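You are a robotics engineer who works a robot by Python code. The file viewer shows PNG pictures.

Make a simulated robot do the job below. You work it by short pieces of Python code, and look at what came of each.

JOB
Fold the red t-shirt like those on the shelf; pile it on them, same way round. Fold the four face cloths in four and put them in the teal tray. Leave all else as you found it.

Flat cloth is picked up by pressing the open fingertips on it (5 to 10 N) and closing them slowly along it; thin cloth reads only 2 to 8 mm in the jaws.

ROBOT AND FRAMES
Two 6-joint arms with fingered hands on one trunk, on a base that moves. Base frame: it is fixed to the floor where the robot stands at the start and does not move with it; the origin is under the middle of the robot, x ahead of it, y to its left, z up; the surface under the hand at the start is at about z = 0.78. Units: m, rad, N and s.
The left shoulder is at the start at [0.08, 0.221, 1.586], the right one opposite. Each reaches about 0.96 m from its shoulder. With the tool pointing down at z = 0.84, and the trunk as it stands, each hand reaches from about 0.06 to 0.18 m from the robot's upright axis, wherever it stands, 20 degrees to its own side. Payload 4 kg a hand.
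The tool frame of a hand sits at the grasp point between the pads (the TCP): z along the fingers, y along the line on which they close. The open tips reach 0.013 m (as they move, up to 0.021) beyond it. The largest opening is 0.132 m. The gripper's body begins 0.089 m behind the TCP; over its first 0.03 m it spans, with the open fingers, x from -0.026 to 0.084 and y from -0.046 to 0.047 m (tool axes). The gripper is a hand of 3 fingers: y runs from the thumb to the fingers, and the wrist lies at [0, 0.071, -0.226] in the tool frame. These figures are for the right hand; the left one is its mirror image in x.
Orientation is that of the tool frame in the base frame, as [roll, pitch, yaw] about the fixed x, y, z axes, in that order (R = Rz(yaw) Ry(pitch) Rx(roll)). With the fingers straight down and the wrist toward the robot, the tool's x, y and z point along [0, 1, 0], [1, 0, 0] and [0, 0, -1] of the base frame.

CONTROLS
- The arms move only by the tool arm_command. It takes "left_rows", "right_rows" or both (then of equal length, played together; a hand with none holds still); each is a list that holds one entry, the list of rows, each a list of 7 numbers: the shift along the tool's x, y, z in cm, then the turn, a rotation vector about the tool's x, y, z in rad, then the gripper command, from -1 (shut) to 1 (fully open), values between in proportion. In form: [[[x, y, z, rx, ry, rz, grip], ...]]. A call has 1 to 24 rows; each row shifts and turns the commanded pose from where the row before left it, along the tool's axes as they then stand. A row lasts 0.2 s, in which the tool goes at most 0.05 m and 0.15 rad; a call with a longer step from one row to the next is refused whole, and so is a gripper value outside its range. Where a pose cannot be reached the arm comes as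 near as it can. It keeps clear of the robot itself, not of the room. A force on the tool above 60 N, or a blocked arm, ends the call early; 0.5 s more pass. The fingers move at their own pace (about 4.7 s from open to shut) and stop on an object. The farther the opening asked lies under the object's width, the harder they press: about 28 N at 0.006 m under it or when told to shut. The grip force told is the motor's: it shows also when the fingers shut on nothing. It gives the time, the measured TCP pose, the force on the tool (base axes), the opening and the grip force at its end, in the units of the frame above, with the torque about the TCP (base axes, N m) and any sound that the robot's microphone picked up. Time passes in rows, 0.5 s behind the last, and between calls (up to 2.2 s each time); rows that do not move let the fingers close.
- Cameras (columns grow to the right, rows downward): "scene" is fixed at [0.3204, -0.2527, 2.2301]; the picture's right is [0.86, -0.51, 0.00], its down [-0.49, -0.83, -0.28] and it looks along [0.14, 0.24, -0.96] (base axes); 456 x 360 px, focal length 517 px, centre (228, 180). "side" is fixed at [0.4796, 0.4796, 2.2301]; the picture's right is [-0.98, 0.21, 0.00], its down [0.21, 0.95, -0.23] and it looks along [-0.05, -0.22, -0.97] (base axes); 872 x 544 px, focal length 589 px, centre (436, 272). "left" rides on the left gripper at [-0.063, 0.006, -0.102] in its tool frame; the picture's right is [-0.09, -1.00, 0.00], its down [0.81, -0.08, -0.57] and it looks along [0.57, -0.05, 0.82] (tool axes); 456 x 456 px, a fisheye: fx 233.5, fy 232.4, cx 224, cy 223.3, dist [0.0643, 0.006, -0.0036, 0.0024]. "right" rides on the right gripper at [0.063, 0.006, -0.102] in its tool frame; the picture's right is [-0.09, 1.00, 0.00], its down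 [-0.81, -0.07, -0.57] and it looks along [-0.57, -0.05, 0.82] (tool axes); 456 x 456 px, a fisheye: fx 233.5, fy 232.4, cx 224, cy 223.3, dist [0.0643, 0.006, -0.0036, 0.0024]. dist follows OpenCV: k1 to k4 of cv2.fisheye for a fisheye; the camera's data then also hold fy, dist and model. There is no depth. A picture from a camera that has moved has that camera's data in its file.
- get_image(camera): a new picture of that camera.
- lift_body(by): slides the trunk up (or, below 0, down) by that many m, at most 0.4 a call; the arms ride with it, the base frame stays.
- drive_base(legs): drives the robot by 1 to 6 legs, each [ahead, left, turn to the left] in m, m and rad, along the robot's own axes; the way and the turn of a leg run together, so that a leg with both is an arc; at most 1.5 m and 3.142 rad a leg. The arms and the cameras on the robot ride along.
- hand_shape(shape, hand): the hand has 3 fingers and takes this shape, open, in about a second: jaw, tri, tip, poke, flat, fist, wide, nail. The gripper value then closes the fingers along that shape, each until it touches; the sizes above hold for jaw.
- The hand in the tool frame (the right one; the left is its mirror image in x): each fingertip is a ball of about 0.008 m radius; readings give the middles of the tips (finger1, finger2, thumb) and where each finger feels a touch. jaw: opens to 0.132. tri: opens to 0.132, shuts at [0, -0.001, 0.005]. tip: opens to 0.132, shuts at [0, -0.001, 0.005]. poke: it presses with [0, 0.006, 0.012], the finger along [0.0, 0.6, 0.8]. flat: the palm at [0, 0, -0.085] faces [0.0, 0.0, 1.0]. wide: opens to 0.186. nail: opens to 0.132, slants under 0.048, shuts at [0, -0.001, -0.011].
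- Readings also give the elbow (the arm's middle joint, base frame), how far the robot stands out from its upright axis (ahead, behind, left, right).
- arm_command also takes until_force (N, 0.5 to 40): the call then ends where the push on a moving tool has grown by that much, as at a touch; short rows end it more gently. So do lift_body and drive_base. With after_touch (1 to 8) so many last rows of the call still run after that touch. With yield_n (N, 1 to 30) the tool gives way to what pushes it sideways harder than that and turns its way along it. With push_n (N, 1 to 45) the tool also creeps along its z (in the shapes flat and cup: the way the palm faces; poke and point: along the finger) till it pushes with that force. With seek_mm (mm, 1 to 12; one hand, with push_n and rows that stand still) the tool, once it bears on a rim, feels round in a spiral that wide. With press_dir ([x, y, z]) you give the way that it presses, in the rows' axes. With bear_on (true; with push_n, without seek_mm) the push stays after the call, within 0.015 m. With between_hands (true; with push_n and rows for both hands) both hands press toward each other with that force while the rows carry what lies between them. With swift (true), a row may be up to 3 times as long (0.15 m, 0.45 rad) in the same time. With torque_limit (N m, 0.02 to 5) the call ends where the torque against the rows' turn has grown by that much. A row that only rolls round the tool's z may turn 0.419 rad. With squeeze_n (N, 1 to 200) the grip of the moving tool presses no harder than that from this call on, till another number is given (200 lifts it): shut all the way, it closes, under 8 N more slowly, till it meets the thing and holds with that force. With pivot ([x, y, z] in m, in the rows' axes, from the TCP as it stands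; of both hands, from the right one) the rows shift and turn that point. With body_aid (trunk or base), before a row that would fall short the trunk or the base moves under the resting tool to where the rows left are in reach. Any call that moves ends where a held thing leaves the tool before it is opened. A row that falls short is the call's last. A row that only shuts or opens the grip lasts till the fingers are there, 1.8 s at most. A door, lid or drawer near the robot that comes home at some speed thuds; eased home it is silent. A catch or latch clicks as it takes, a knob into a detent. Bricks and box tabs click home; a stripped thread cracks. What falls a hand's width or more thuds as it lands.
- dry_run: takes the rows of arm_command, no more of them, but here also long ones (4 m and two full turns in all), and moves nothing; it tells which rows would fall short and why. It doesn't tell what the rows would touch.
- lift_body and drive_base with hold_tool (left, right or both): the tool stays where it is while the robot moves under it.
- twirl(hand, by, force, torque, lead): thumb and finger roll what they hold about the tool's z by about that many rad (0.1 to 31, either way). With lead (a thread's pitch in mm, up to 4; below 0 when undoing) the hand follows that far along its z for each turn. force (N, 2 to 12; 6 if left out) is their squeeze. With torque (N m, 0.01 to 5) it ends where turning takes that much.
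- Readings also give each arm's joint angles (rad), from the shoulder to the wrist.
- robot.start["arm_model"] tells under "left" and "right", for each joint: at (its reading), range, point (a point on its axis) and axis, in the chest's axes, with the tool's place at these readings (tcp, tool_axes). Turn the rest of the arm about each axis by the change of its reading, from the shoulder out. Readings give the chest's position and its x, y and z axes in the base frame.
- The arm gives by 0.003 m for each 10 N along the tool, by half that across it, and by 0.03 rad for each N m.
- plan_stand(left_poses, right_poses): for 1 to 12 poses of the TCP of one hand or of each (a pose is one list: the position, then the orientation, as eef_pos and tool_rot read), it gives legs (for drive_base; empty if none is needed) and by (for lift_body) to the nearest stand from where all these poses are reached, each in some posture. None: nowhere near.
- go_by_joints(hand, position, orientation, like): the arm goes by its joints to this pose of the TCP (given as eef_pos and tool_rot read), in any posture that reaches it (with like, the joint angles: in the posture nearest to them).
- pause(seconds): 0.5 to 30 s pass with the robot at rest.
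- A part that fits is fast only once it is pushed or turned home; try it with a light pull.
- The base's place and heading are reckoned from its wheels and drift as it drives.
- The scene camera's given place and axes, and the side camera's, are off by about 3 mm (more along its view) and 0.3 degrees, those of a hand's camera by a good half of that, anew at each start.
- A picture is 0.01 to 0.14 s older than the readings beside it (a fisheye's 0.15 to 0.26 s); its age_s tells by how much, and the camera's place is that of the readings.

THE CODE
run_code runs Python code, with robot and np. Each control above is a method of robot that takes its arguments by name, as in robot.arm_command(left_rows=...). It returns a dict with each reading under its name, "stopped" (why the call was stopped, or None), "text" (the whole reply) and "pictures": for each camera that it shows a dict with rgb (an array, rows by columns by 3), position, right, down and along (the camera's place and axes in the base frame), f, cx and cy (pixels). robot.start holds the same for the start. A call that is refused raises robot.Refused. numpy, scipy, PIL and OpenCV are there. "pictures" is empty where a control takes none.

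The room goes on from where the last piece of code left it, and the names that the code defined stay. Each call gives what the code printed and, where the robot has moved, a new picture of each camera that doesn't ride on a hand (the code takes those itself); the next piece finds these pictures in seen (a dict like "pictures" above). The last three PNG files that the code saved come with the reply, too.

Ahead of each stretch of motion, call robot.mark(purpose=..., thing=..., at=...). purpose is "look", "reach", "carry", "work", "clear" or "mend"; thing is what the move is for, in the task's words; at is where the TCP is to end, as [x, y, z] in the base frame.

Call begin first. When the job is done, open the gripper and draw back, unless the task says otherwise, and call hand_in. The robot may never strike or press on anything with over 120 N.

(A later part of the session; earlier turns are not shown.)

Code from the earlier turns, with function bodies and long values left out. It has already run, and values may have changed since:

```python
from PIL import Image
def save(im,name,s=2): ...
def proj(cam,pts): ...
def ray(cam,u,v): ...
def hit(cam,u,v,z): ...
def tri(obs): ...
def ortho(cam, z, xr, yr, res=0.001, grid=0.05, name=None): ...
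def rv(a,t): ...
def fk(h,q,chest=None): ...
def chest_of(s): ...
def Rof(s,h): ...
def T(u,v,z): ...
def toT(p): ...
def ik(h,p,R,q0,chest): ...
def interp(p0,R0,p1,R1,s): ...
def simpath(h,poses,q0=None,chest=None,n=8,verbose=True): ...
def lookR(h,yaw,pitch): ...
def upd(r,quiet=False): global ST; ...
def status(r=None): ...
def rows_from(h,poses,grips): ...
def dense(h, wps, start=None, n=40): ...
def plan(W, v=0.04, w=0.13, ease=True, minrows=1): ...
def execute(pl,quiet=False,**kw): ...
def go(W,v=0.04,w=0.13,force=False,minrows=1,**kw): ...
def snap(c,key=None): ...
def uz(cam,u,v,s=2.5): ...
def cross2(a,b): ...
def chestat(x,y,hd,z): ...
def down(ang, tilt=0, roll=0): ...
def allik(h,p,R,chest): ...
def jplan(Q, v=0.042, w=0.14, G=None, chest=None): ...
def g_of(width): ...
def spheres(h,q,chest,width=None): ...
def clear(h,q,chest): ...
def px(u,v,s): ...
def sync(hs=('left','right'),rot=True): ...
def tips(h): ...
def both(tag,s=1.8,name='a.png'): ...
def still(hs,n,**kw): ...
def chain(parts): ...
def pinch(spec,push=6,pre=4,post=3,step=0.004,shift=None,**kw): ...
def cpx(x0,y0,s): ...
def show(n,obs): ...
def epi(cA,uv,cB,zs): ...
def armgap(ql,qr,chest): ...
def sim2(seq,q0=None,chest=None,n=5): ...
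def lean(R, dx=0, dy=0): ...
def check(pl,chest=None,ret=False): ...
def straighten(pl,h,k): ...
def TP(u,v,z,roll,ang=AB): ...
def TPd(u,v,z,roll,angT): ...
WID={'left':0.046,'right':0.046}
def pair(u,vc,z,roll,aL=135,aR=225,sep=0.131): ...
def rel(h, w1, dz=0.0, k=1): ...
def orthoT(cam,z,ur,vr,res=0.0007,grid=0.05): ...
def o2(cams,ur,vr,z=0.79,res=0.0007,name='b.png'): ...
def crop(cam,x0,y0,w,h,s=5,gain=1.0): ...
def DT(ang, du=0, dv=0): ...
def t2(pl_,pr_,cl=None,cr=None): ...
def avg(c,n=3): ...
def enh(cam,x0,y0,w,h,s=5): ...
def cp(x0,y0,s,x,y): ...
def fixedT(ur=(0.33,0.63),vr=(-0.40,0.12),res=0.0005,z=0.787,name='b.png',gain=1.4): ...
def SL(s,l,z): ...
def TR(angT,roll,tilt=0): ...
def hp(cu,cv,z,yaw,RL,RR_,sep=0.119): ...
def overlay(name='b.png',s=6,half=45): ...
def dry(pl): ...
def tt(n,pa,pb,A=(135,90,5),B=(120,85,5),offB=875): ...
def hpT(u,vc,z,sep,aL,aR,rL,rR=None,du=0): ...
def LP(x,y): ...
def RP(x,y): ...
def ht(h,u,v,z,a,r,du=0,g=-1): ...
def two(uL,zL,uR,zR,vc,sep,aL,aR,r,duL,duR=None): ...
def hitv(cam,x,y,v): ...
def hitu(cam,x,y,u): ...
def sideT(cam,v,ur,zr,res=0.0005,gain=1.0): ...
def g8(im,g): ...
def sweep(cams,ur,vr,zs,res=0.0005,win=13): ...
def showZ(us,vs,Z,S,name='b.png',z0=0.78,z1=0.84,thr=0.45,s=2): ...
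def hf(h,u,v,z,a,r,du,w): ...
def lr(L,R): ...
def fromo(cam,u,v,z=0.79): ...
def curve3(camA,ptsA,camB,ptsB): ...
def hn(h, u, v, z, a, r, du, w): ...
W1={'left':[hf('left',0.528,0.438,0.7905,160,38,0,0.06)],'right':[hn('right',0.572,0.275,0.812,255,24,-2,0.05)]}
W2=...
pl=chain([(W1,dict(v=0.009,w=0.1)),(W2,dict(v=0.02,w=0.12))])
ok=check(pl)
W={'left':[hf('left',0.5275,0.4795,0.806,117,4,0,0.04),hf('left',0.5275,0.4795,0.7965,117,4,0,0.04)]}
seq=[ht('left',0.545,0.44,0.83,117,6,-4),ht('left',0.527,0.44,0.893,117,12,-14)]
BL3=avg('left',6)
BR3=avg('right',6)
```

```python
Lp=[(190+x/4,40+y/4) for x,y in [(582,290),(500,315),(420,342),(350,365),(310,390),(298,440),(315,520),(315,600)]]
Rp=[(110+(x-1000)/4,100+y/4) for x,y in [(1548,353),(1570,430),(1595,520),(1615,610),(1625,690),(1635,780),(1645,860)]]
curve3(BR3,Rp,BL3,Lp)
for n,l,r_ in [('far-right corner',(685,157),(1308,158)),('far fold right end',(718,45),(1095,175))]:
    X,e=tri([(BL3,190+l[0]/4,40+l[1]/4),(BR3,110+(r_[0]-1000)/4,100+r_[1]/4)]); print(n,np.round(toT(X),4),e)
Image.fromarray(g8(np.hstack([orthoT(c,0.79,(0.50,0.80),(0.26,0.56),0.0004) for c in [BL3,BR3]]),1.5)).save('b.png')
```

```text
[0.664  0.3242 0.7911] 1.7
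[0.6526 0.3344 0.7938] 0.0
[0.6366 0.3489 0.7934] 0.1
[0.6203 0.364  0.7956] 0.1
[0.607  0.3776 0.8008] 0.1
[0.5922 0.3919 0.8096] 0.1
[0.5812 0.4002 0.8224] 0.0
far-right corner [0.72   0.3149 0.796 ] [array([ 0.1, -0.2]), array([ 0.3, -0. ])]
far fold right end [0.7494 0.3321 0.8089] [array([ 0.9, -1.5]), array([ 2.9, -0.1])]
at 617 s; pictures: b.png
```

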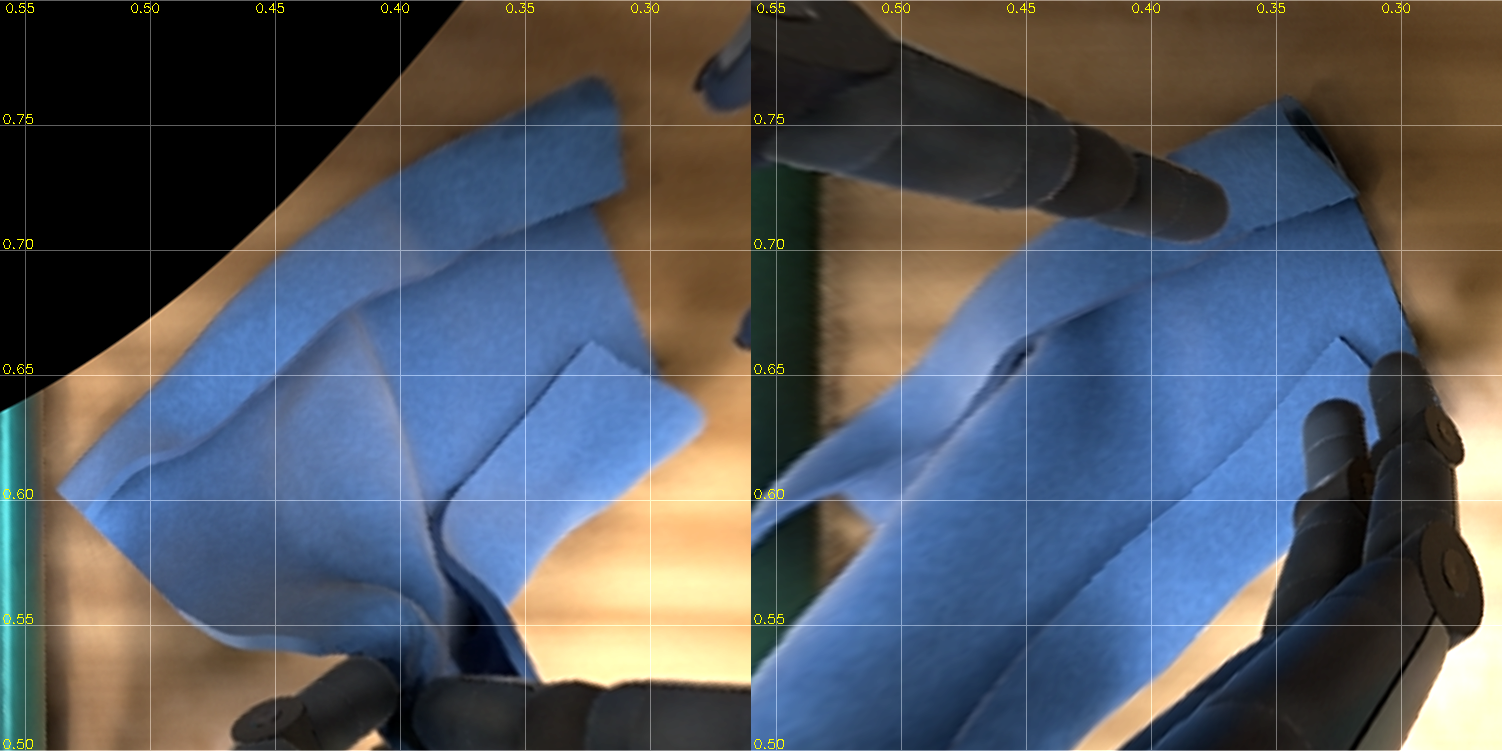

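```python
def hth(h,u,v,z,a,r,du,w):
    p,R,g=ht(h,u,v,z,a,r,du,g=g_of(w))
    return (p-R@np.array([0,-(w/2+0.009),0.0042]),R,g)
WID['right']=0.066
W1={'right':[hth('right',0.672,0.352,0.828,221,4,-2,0.06),hth('right',0.658,0.355,0.806,224,0,0,0.066),hth('right',0.656,0.353,0.7955,224,0,0,0.066)]}
W2={'right':[hth('right',0.636,0.334,0.7955,224,0,0,0.066),hth('right',0.612,0.311,0.7965,224,0,0,0.066)]}
pl=chain([(W1,dict(v=0.016,w=0.1)),(W2,dict(v=0.008))])
robot.mark(purpose='work',thing='blue face cloth corner',at=[float(x) for x in W2['right'][-1][0]])
ok=check(pl)
if ok and dry(pl):
    r=execute(pl); print(np.round(toT(tips('right')),4))
    cl,cr=both('b16'); BL4=avg('left',5); BR4=avg('right',5)
    Image.fromarray(np.hstack([crop(BL4,240,60,180,180,5,1.9),crop(BR4,90,110,180,180,5,1.9)])).save('b.png')
```

```text
check right 15 rows err 0.0000 marg 0.27 jump 0.05 (0.031, 'wrist', 'shelf1') [-0.29  0.39  1.35  0.32 -1.11  2.63] max row 1.5 cm 0.069
  arm gap (0.077, 'fing', 'palm')
dry: ['every row is in reach']
t=620.7 stopped=None chest z 1.341
  left [0.5862 0.356  0.8899] T [0.526 0.44  0.89 ] dcmd [-0.7 -0.2 -3.1] drot 0.002 F [-0.5, -2.2, -1.8] w 0.013 gf 28.0 (0.079, 'wrist', 'shelf1')
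  right [0.6181 0.192  0.8011] T [0.582 0.282 0.801] dcmd [0.7 0.3 0.4] drot 0.008 F [0.4, -0.3, 0.6] w 0.0659 gf 0.1 (0.056, 'wrist', 'shelf1')
[[0.5608 0.2445 0.7962]
 [0.5456 0.2621 0.7951]
 [0.6126 0.3124 0.7975]]
at 621 s; pictures: scene, side, a.png, b.png
```

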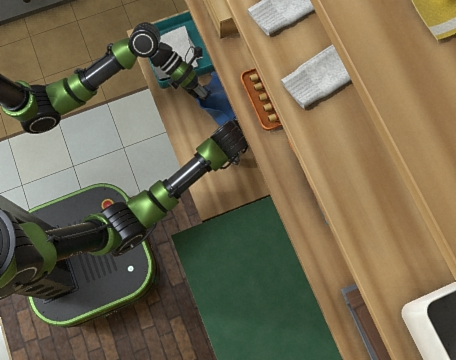

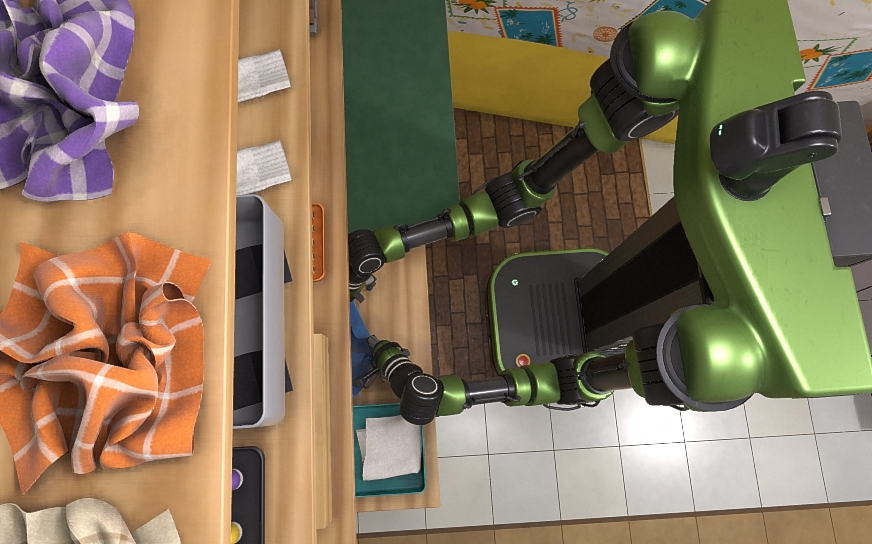

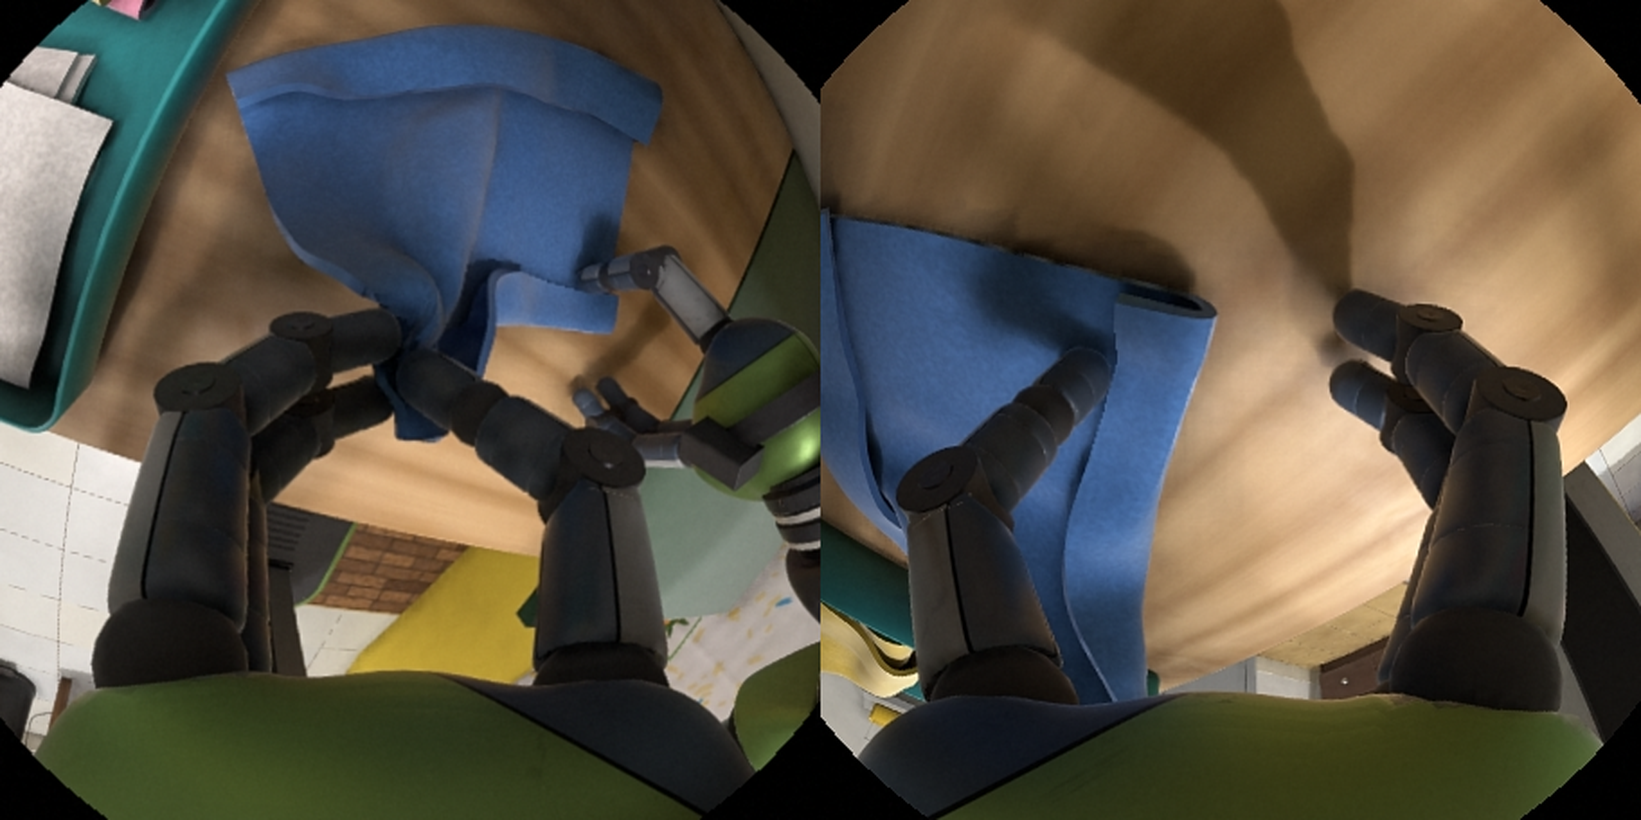

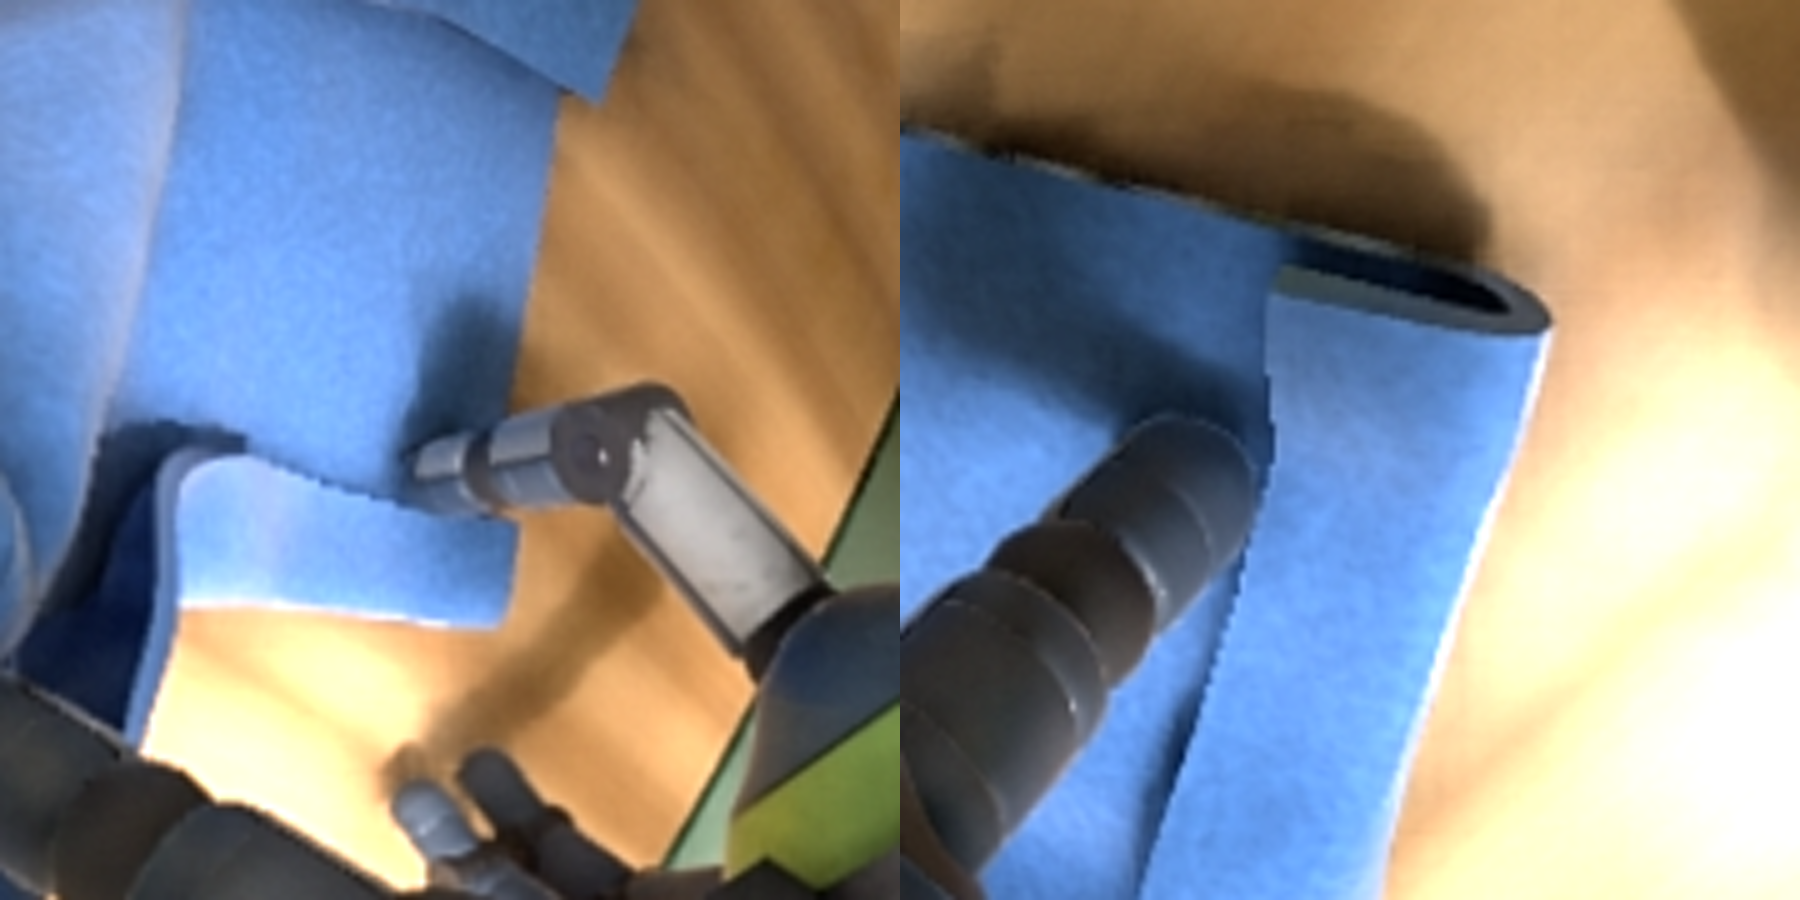

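```python
W={'right':[hth('right',0.593,0.311,0.801,232,0,0,0.062),hth('right',0.572,0.307,0.803,244,0,0,0.056),hth('right',0.556,0.303,0.800,256,0,0,0.05)],
   'left':[ht('left',0.52,0.446,0.885,116,12,-12),ht('left',0.512,0.455,0.872,114,12,-10),ht('left',0.505,0.462,0.858,112,12,-8)]}
WID['right']=0.055
pl=plan(W,v=0.008,w=0.1)
robot.mark(purpose='work',thing='blue face cloth corner',at=[float(x) for x in W['right'][-1][0]])
ok=check(pl)
if ok and dry(pl):
    r=execute(pl); print(np.round(toT(tips('right')),4))
    cl,cr=both('b17'); BL4=avg('left',4); BR4=avg('right',4)
    Image.fromarray(g8(np.hstack([orthoT(c,0.786,(0.46,0.76),(0.20,0.52),0.0004) for c in [BL4,BR4]]),1.5)).save('b.png')
```

```text
check right 8 rows err 0.0000 marg 0.40 jump 0.09 (0.051, 'wrist', 'shelf1') [-0.24  0.36  1.39  0.61 -1.41  2.08] max row 0.7 cm 0.086
check left 8 rows err 0.0000 marg 0.50 jump 0.02 (0.051, 'fing', 'trayR') [ 0.12  0.1   1.83  0.89 -1.51  1.9 ] max row 0.7 cm 0.020
  arm gap (0.091, 'fing', 'palm')
dry: ['every row is in reach']
t=622.7 stopped=None chest z 1.341
  left [0.5678 0.3811 0.8551] T [0.504 0.462 0.855] dcmd [-0.6 -0.2 -2.9] drot 0.003 F [-0.2, -2.0, -0.7] w 0.013 gf 27.9 (0.049, 'fing', 'trayR')
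  right [0.5819 0.1848 0.8046] T [0.548 0.27  0.805] dcmd [-0.1 -0.3  0.4] drot 0.006 F [0.4, 0.2, 0.4] w 0.0486 gf 0.2 (0.052, 'wrist', 'shelf1')
[[0.5521 0.2346 0.798 ]
 [0.528  0.2413 0.7986]
 [0.5561 0.3025 0.7998]]
at 623 s; pictures: scene, side, a.png, b.png
```

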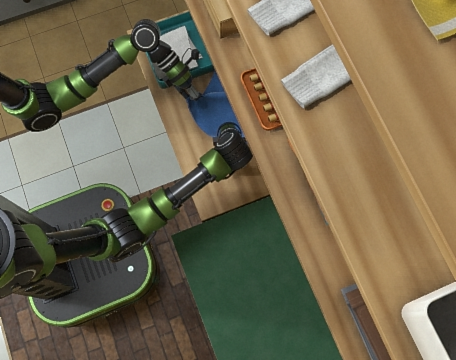

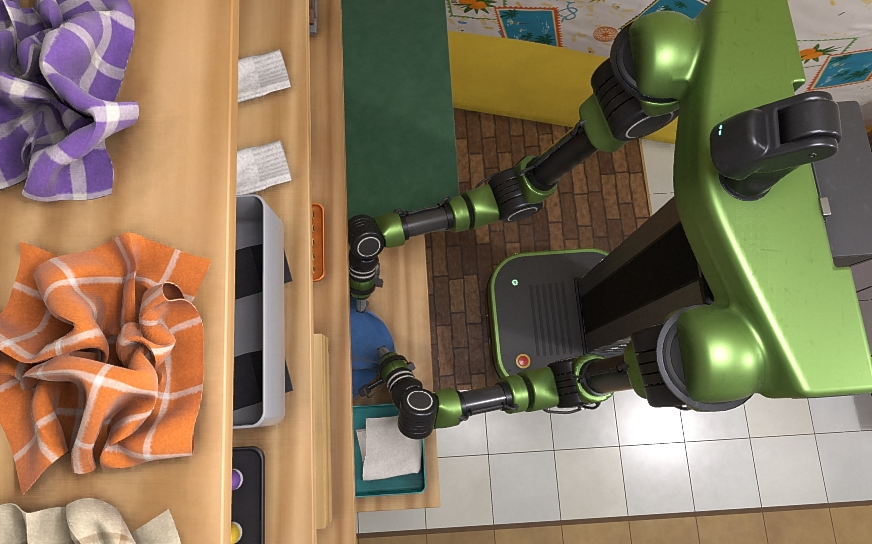

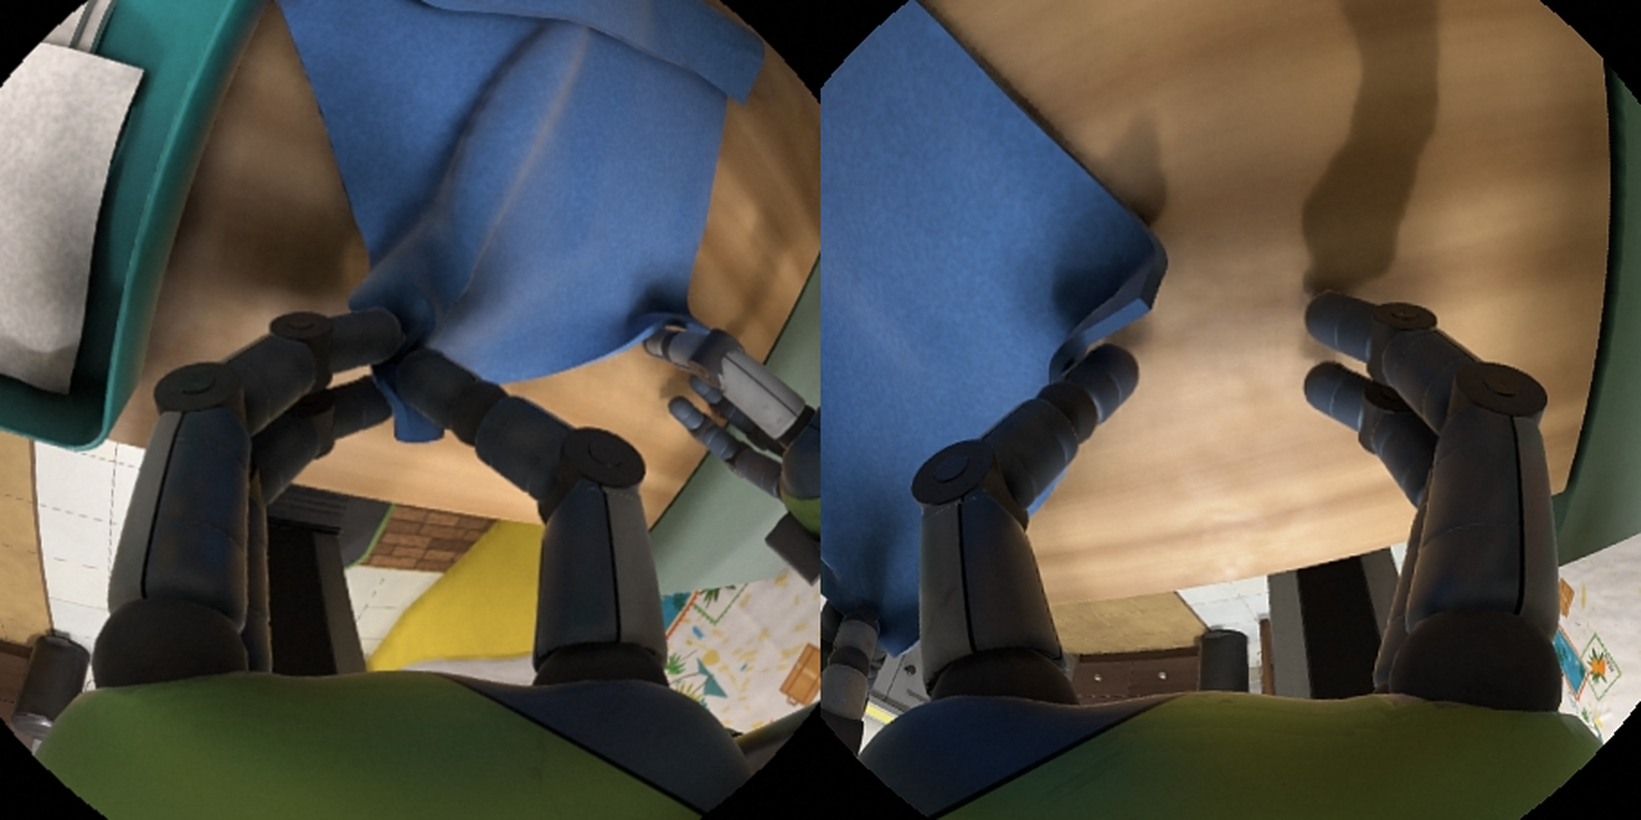

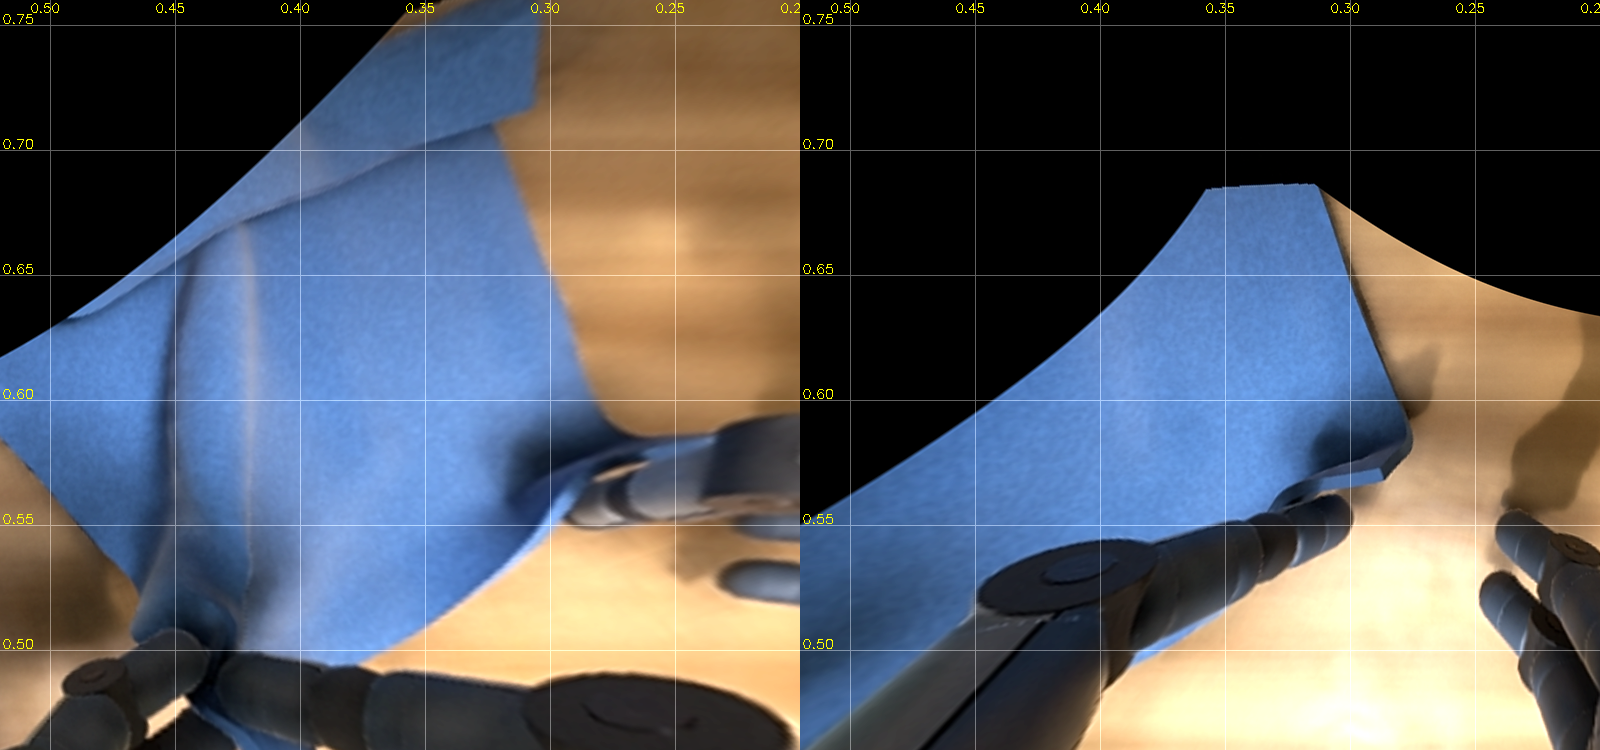

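```python
WID['right']=0.04
W={'right':[hth('right',0.540,0.298,0.815,260,2,0,0.048),hth('right',0.545,0.305,0.84,272,4,-3,0.043),hf('right',0.582,0.260,0.822,284,4,-3,0.04)]}
pl=plan(W,v=0.014,w=0.1)
robot.mark(purpose='reach',thing='blue face cloth corner',at=[float(x) for x in W['right'][-1][0]])
ok=check(pl)
if ok and dry(pl):
    r=execute(pl); print(np.round(toT(tips('right')),4))
    cl,cr=both('b18'); BL4=avg('left',4); BR4=avg('right',4)
    Image.fromarray(g8(np.hstack([orthoT(c,0.785,(0.46,0.70),(0.20,0.50),0.0004) for c in [BL4,BR4]]),1.5)).save('b.png')
```

```text
check right 8 rows err 0.0000 marg 0.36 jump 0.09 (0.021, 'wrist', 'shelf1') [-0.22  0.52  1.2   0.76 -1.65  1.63] max row 1.2 cm 0.087
  arm gap (0.089, 'fing', 'fing')
dry: ['every row is in reach']
t=624.7 stopped=None chest z 1.341
  left [0.568  0.381  0.8551] T [0.505 0.462 0.855] dcmd [-0.4 -0.3 -2.9] drot 0.003 F [-0.5, -2.2, -0.5] w 0.013 gf 28.1 (0.049, 'fing', 'trayR')
  right [0.6108 0.1976 0.8283] T [0.574 0.287 0.828] dcmd [-0.6  0.   0. ] drot 0.008 F [0.0, 0.3, 0.2] w 0.041 gf 0.1 (0.03, 'wrist', 'shelf1')
[[0.5927 0.2627 0.8222]
 [0.5694 0.2568 0.82  ]
 [0.5667 0.3151 0.8267]]
at 625 s; pictures: scene, side, a.png, b.png
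```

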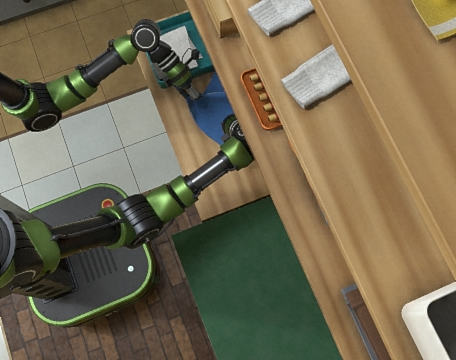

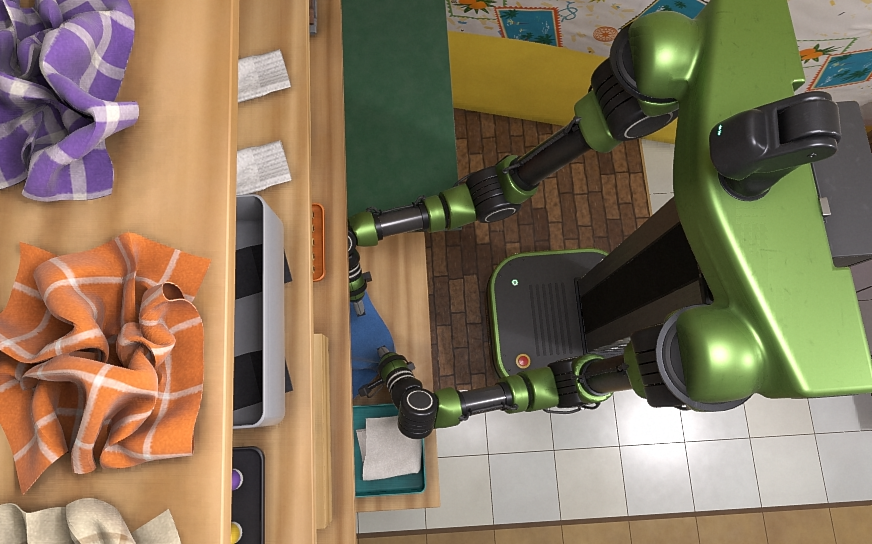

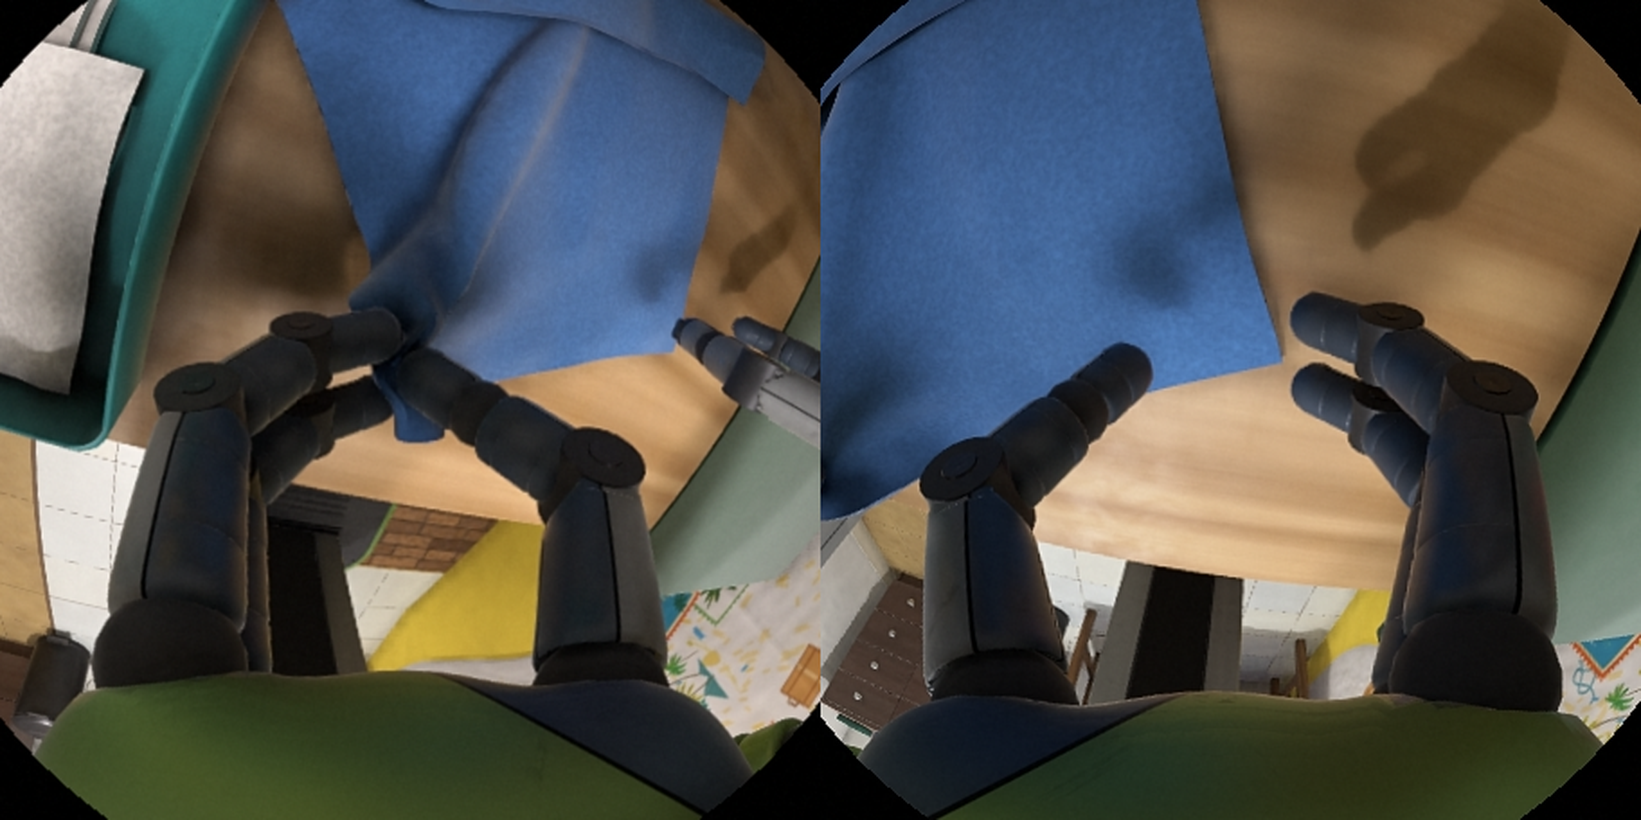

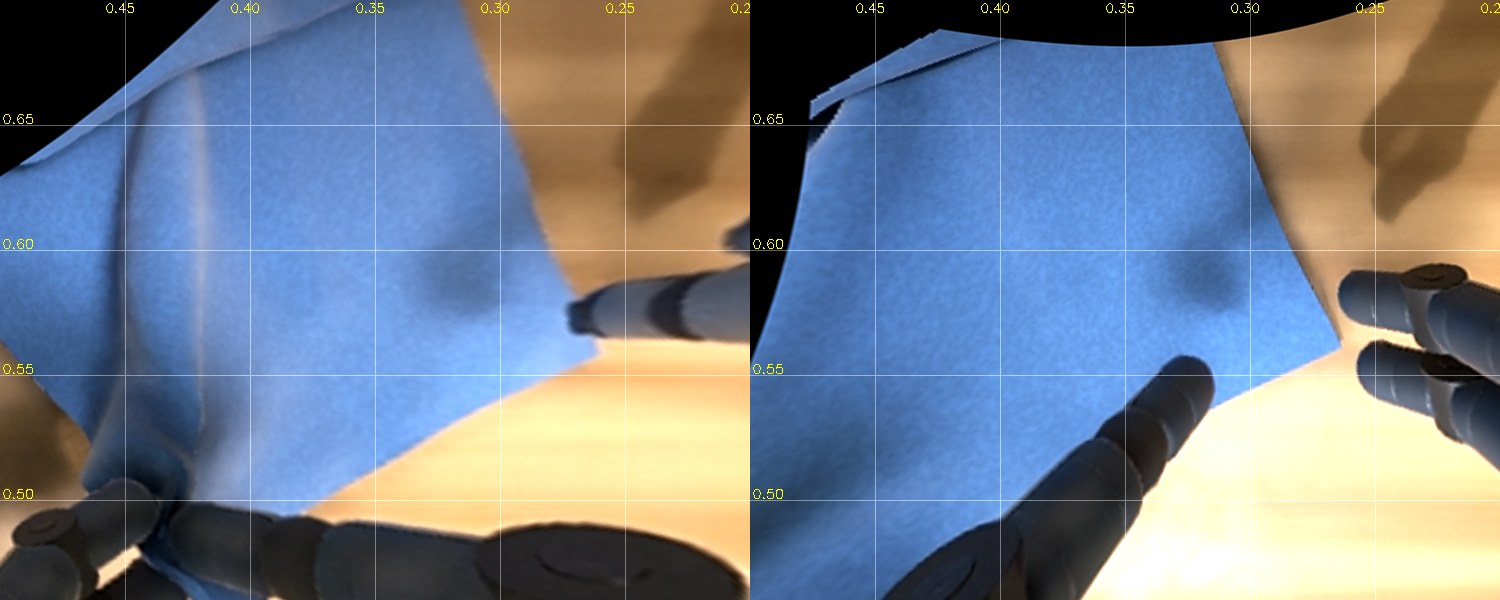

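```python
W={'right':[hf('right',0.589,0.2635,0.808,292,4,-1,0.04),hf('right',0.589,0.2635,0.7965,292,4,0,0.04)]}
robot.mark(purpose='reach',thing='blue face cloth corner',at=[float(x) for x in W['right'][-1][0]])
r=go(W,v=0.012,w=0.1)
r=pinch({'right':-1},push=7,pre=5)
cl,cr=both('b19')
```

```text
check right 4 rows err 0.0000 marg 0.31 jump 0.10 (0.036, 'wrist', 'shelf1') [-0.22  0.62  0.96  0.76 -1.68  1.47] max row 0.9 cm 0.079
  arm gap (0.091, 'fing', 'fing')
t=626.0 stopped=None chest z 1.341
  left [0.5678 0.381  0.8552] T [0.504 0.462 0.855] dcmd [-0.6 -0.3 -2.8] drot 0.003 F [-0.5, -2.1, -0.5] w 0.013 gf 28.0 (0.049, 'fing', 'trayR')
  right [0.6152 0.1992 0.8036] T [0.578 0.289 0.804] dcmd [-0.2 -0.1  0.5] drot 0.009 F [0.2, 0.6, 0.9] w 0.041 gf 0.1 (0.056, 'wrist', 'shelf1')
t=629.7 stopped=None chest z 1.341
  left [0.5676 0.3809 0.8554] T [0.504 0.461 0.855] dcmd [-0.8 -0.4 -2.6] drot 0.002 F [-0.4, -2.1, -0.4] w 0.013 gf 27.6 (0.049, 'fing', 'trayR')
  right [0.6112 0.2175 0.7896] T [0.572 0.306 0.79 ] dcmd [0. 0. 0.] drot 0.009 F [0.1, -1.8, 6.2] w 0.0036 gf 28.2 (0.07, 'wrist', 'shelf1')
right [[0.0113, 0.0027, 0.002], [-0.0122, 0.0016, 0.001], [0.0003, 0.0005, -0.0021]]
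at 630 s; pictures: scene, side, a.png
```

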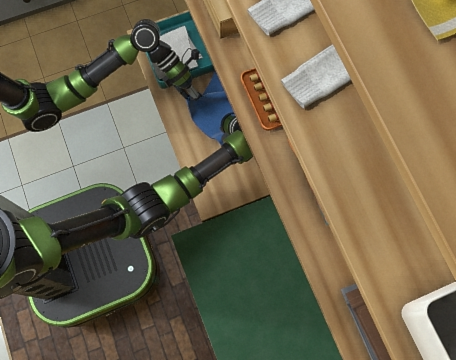

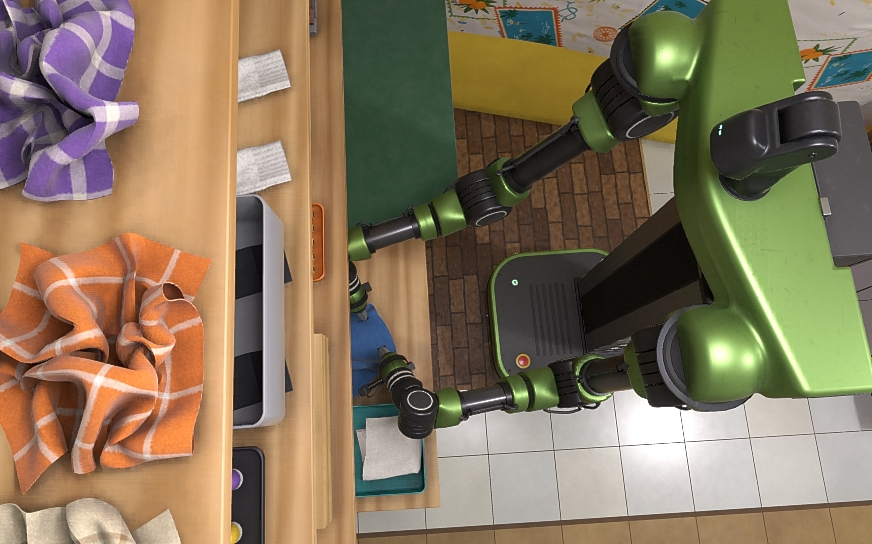

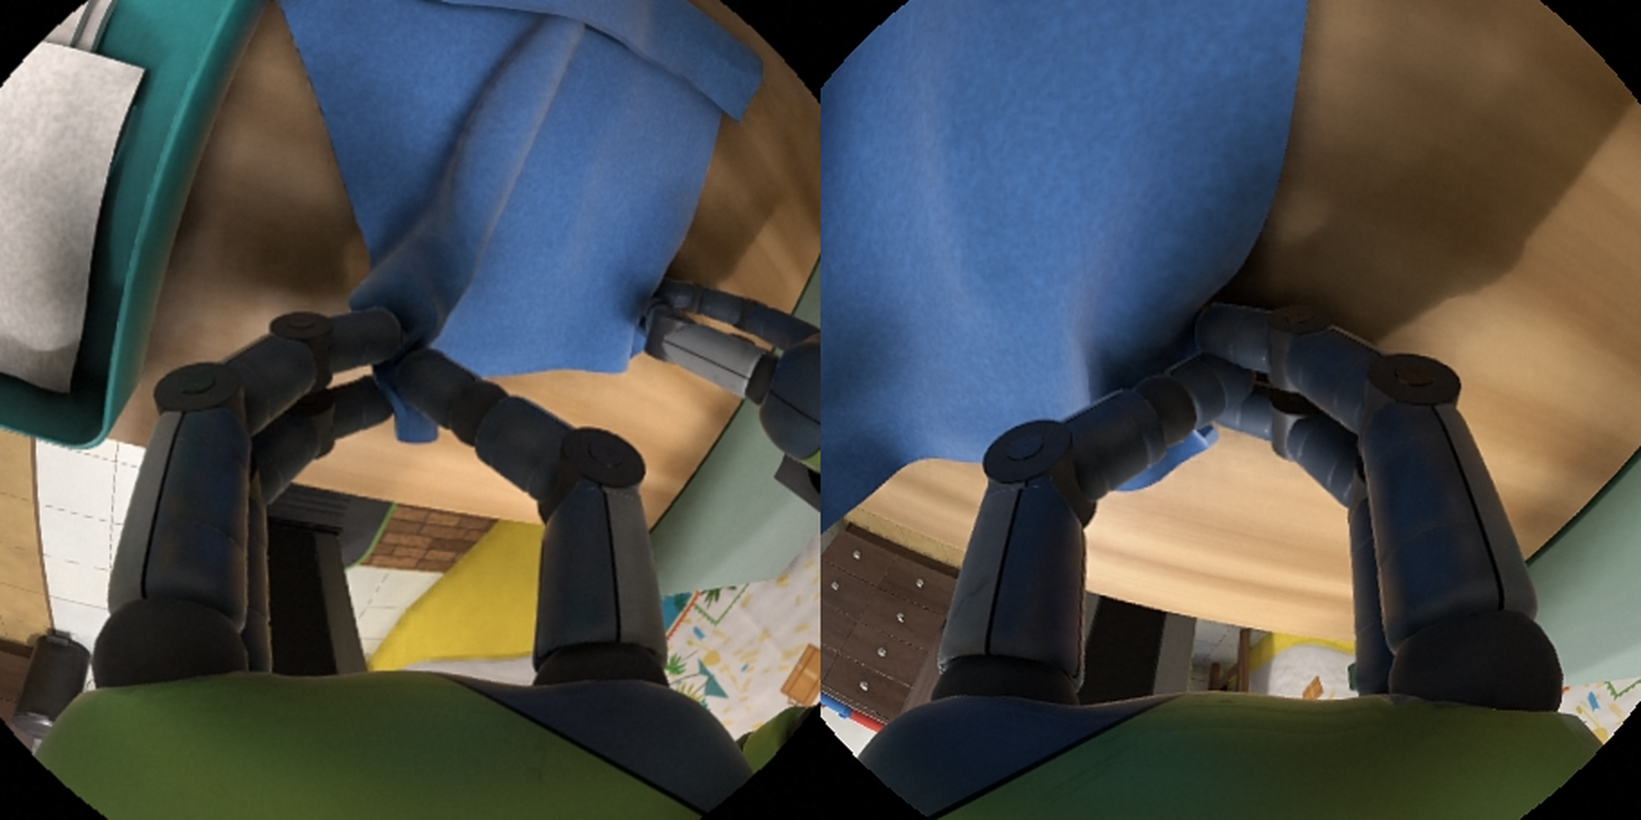

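```python
robot.mark(purpose='mend',thing='blue face cloth corner',at=[float(x) for x in T(0.568,0.315,0.826)])
W={'right':[ht('right',0.574,0.302,0.812,292,2,0,g_of(0.012)),ht('right',0.572,0.308,0.823,292,1,0,g_of(0.028)),ht('right',0.570,0.314,0.826,292,0,0,g_of(0.042))]}
pl=plan(W,v=0.01,w=0.1,minrows=8)
if check(pl):
    r=execute(pl); print(np.round(toT(tips('right')),4))
    cl,cr=both('b20'); BL4=avg('left',4); BR4=avg('right',4)
    Image.fromarray(g8(np.hstack([orthoT(c,0.785,(0.46,0.70),(0.20,0.50),0.0004) for c in [BL4,BR4]]),1.5)).save('b.png')
```

```text
check right 8 rows err 0.0000 marg 0.30 jump 0.03 (0.029, 'wrist', 'shelf1') [-0.29  0.6   1.07  0.7  -1.7   1.58] max row 0.6 cm 0.013
  arm gap (0.072, 'fing', 'fing')
t=631.8 stopped=None chest z 1.341
  left [0.5679 0.3811 0.8552] T [0.505 0.462 0.855] dcmd [-0.5 -0.2 -2.8] drot 0.003 F [-0.7, -1.8, -0.1] w 0.013 gf 27.9 (0.049, 'fing', 'trayR')
  right [0.6098 0.2259 0.8237] T [0.569 0.315 0.824] dcmd [-0.7  0.7 -2.3] drot 0.005 F [0.8, -0.3, 0.1] w 0.0403 gf 0.0 (0.031, 'wrist', 'shelf1')
[[0.5915 0.2924 0.8189]
 [0.5695 0.2841 0.8184]
 [0.5581 0.3423 0.8199]]
at 632 s; pictures: scene, side, a.png, b.png
```

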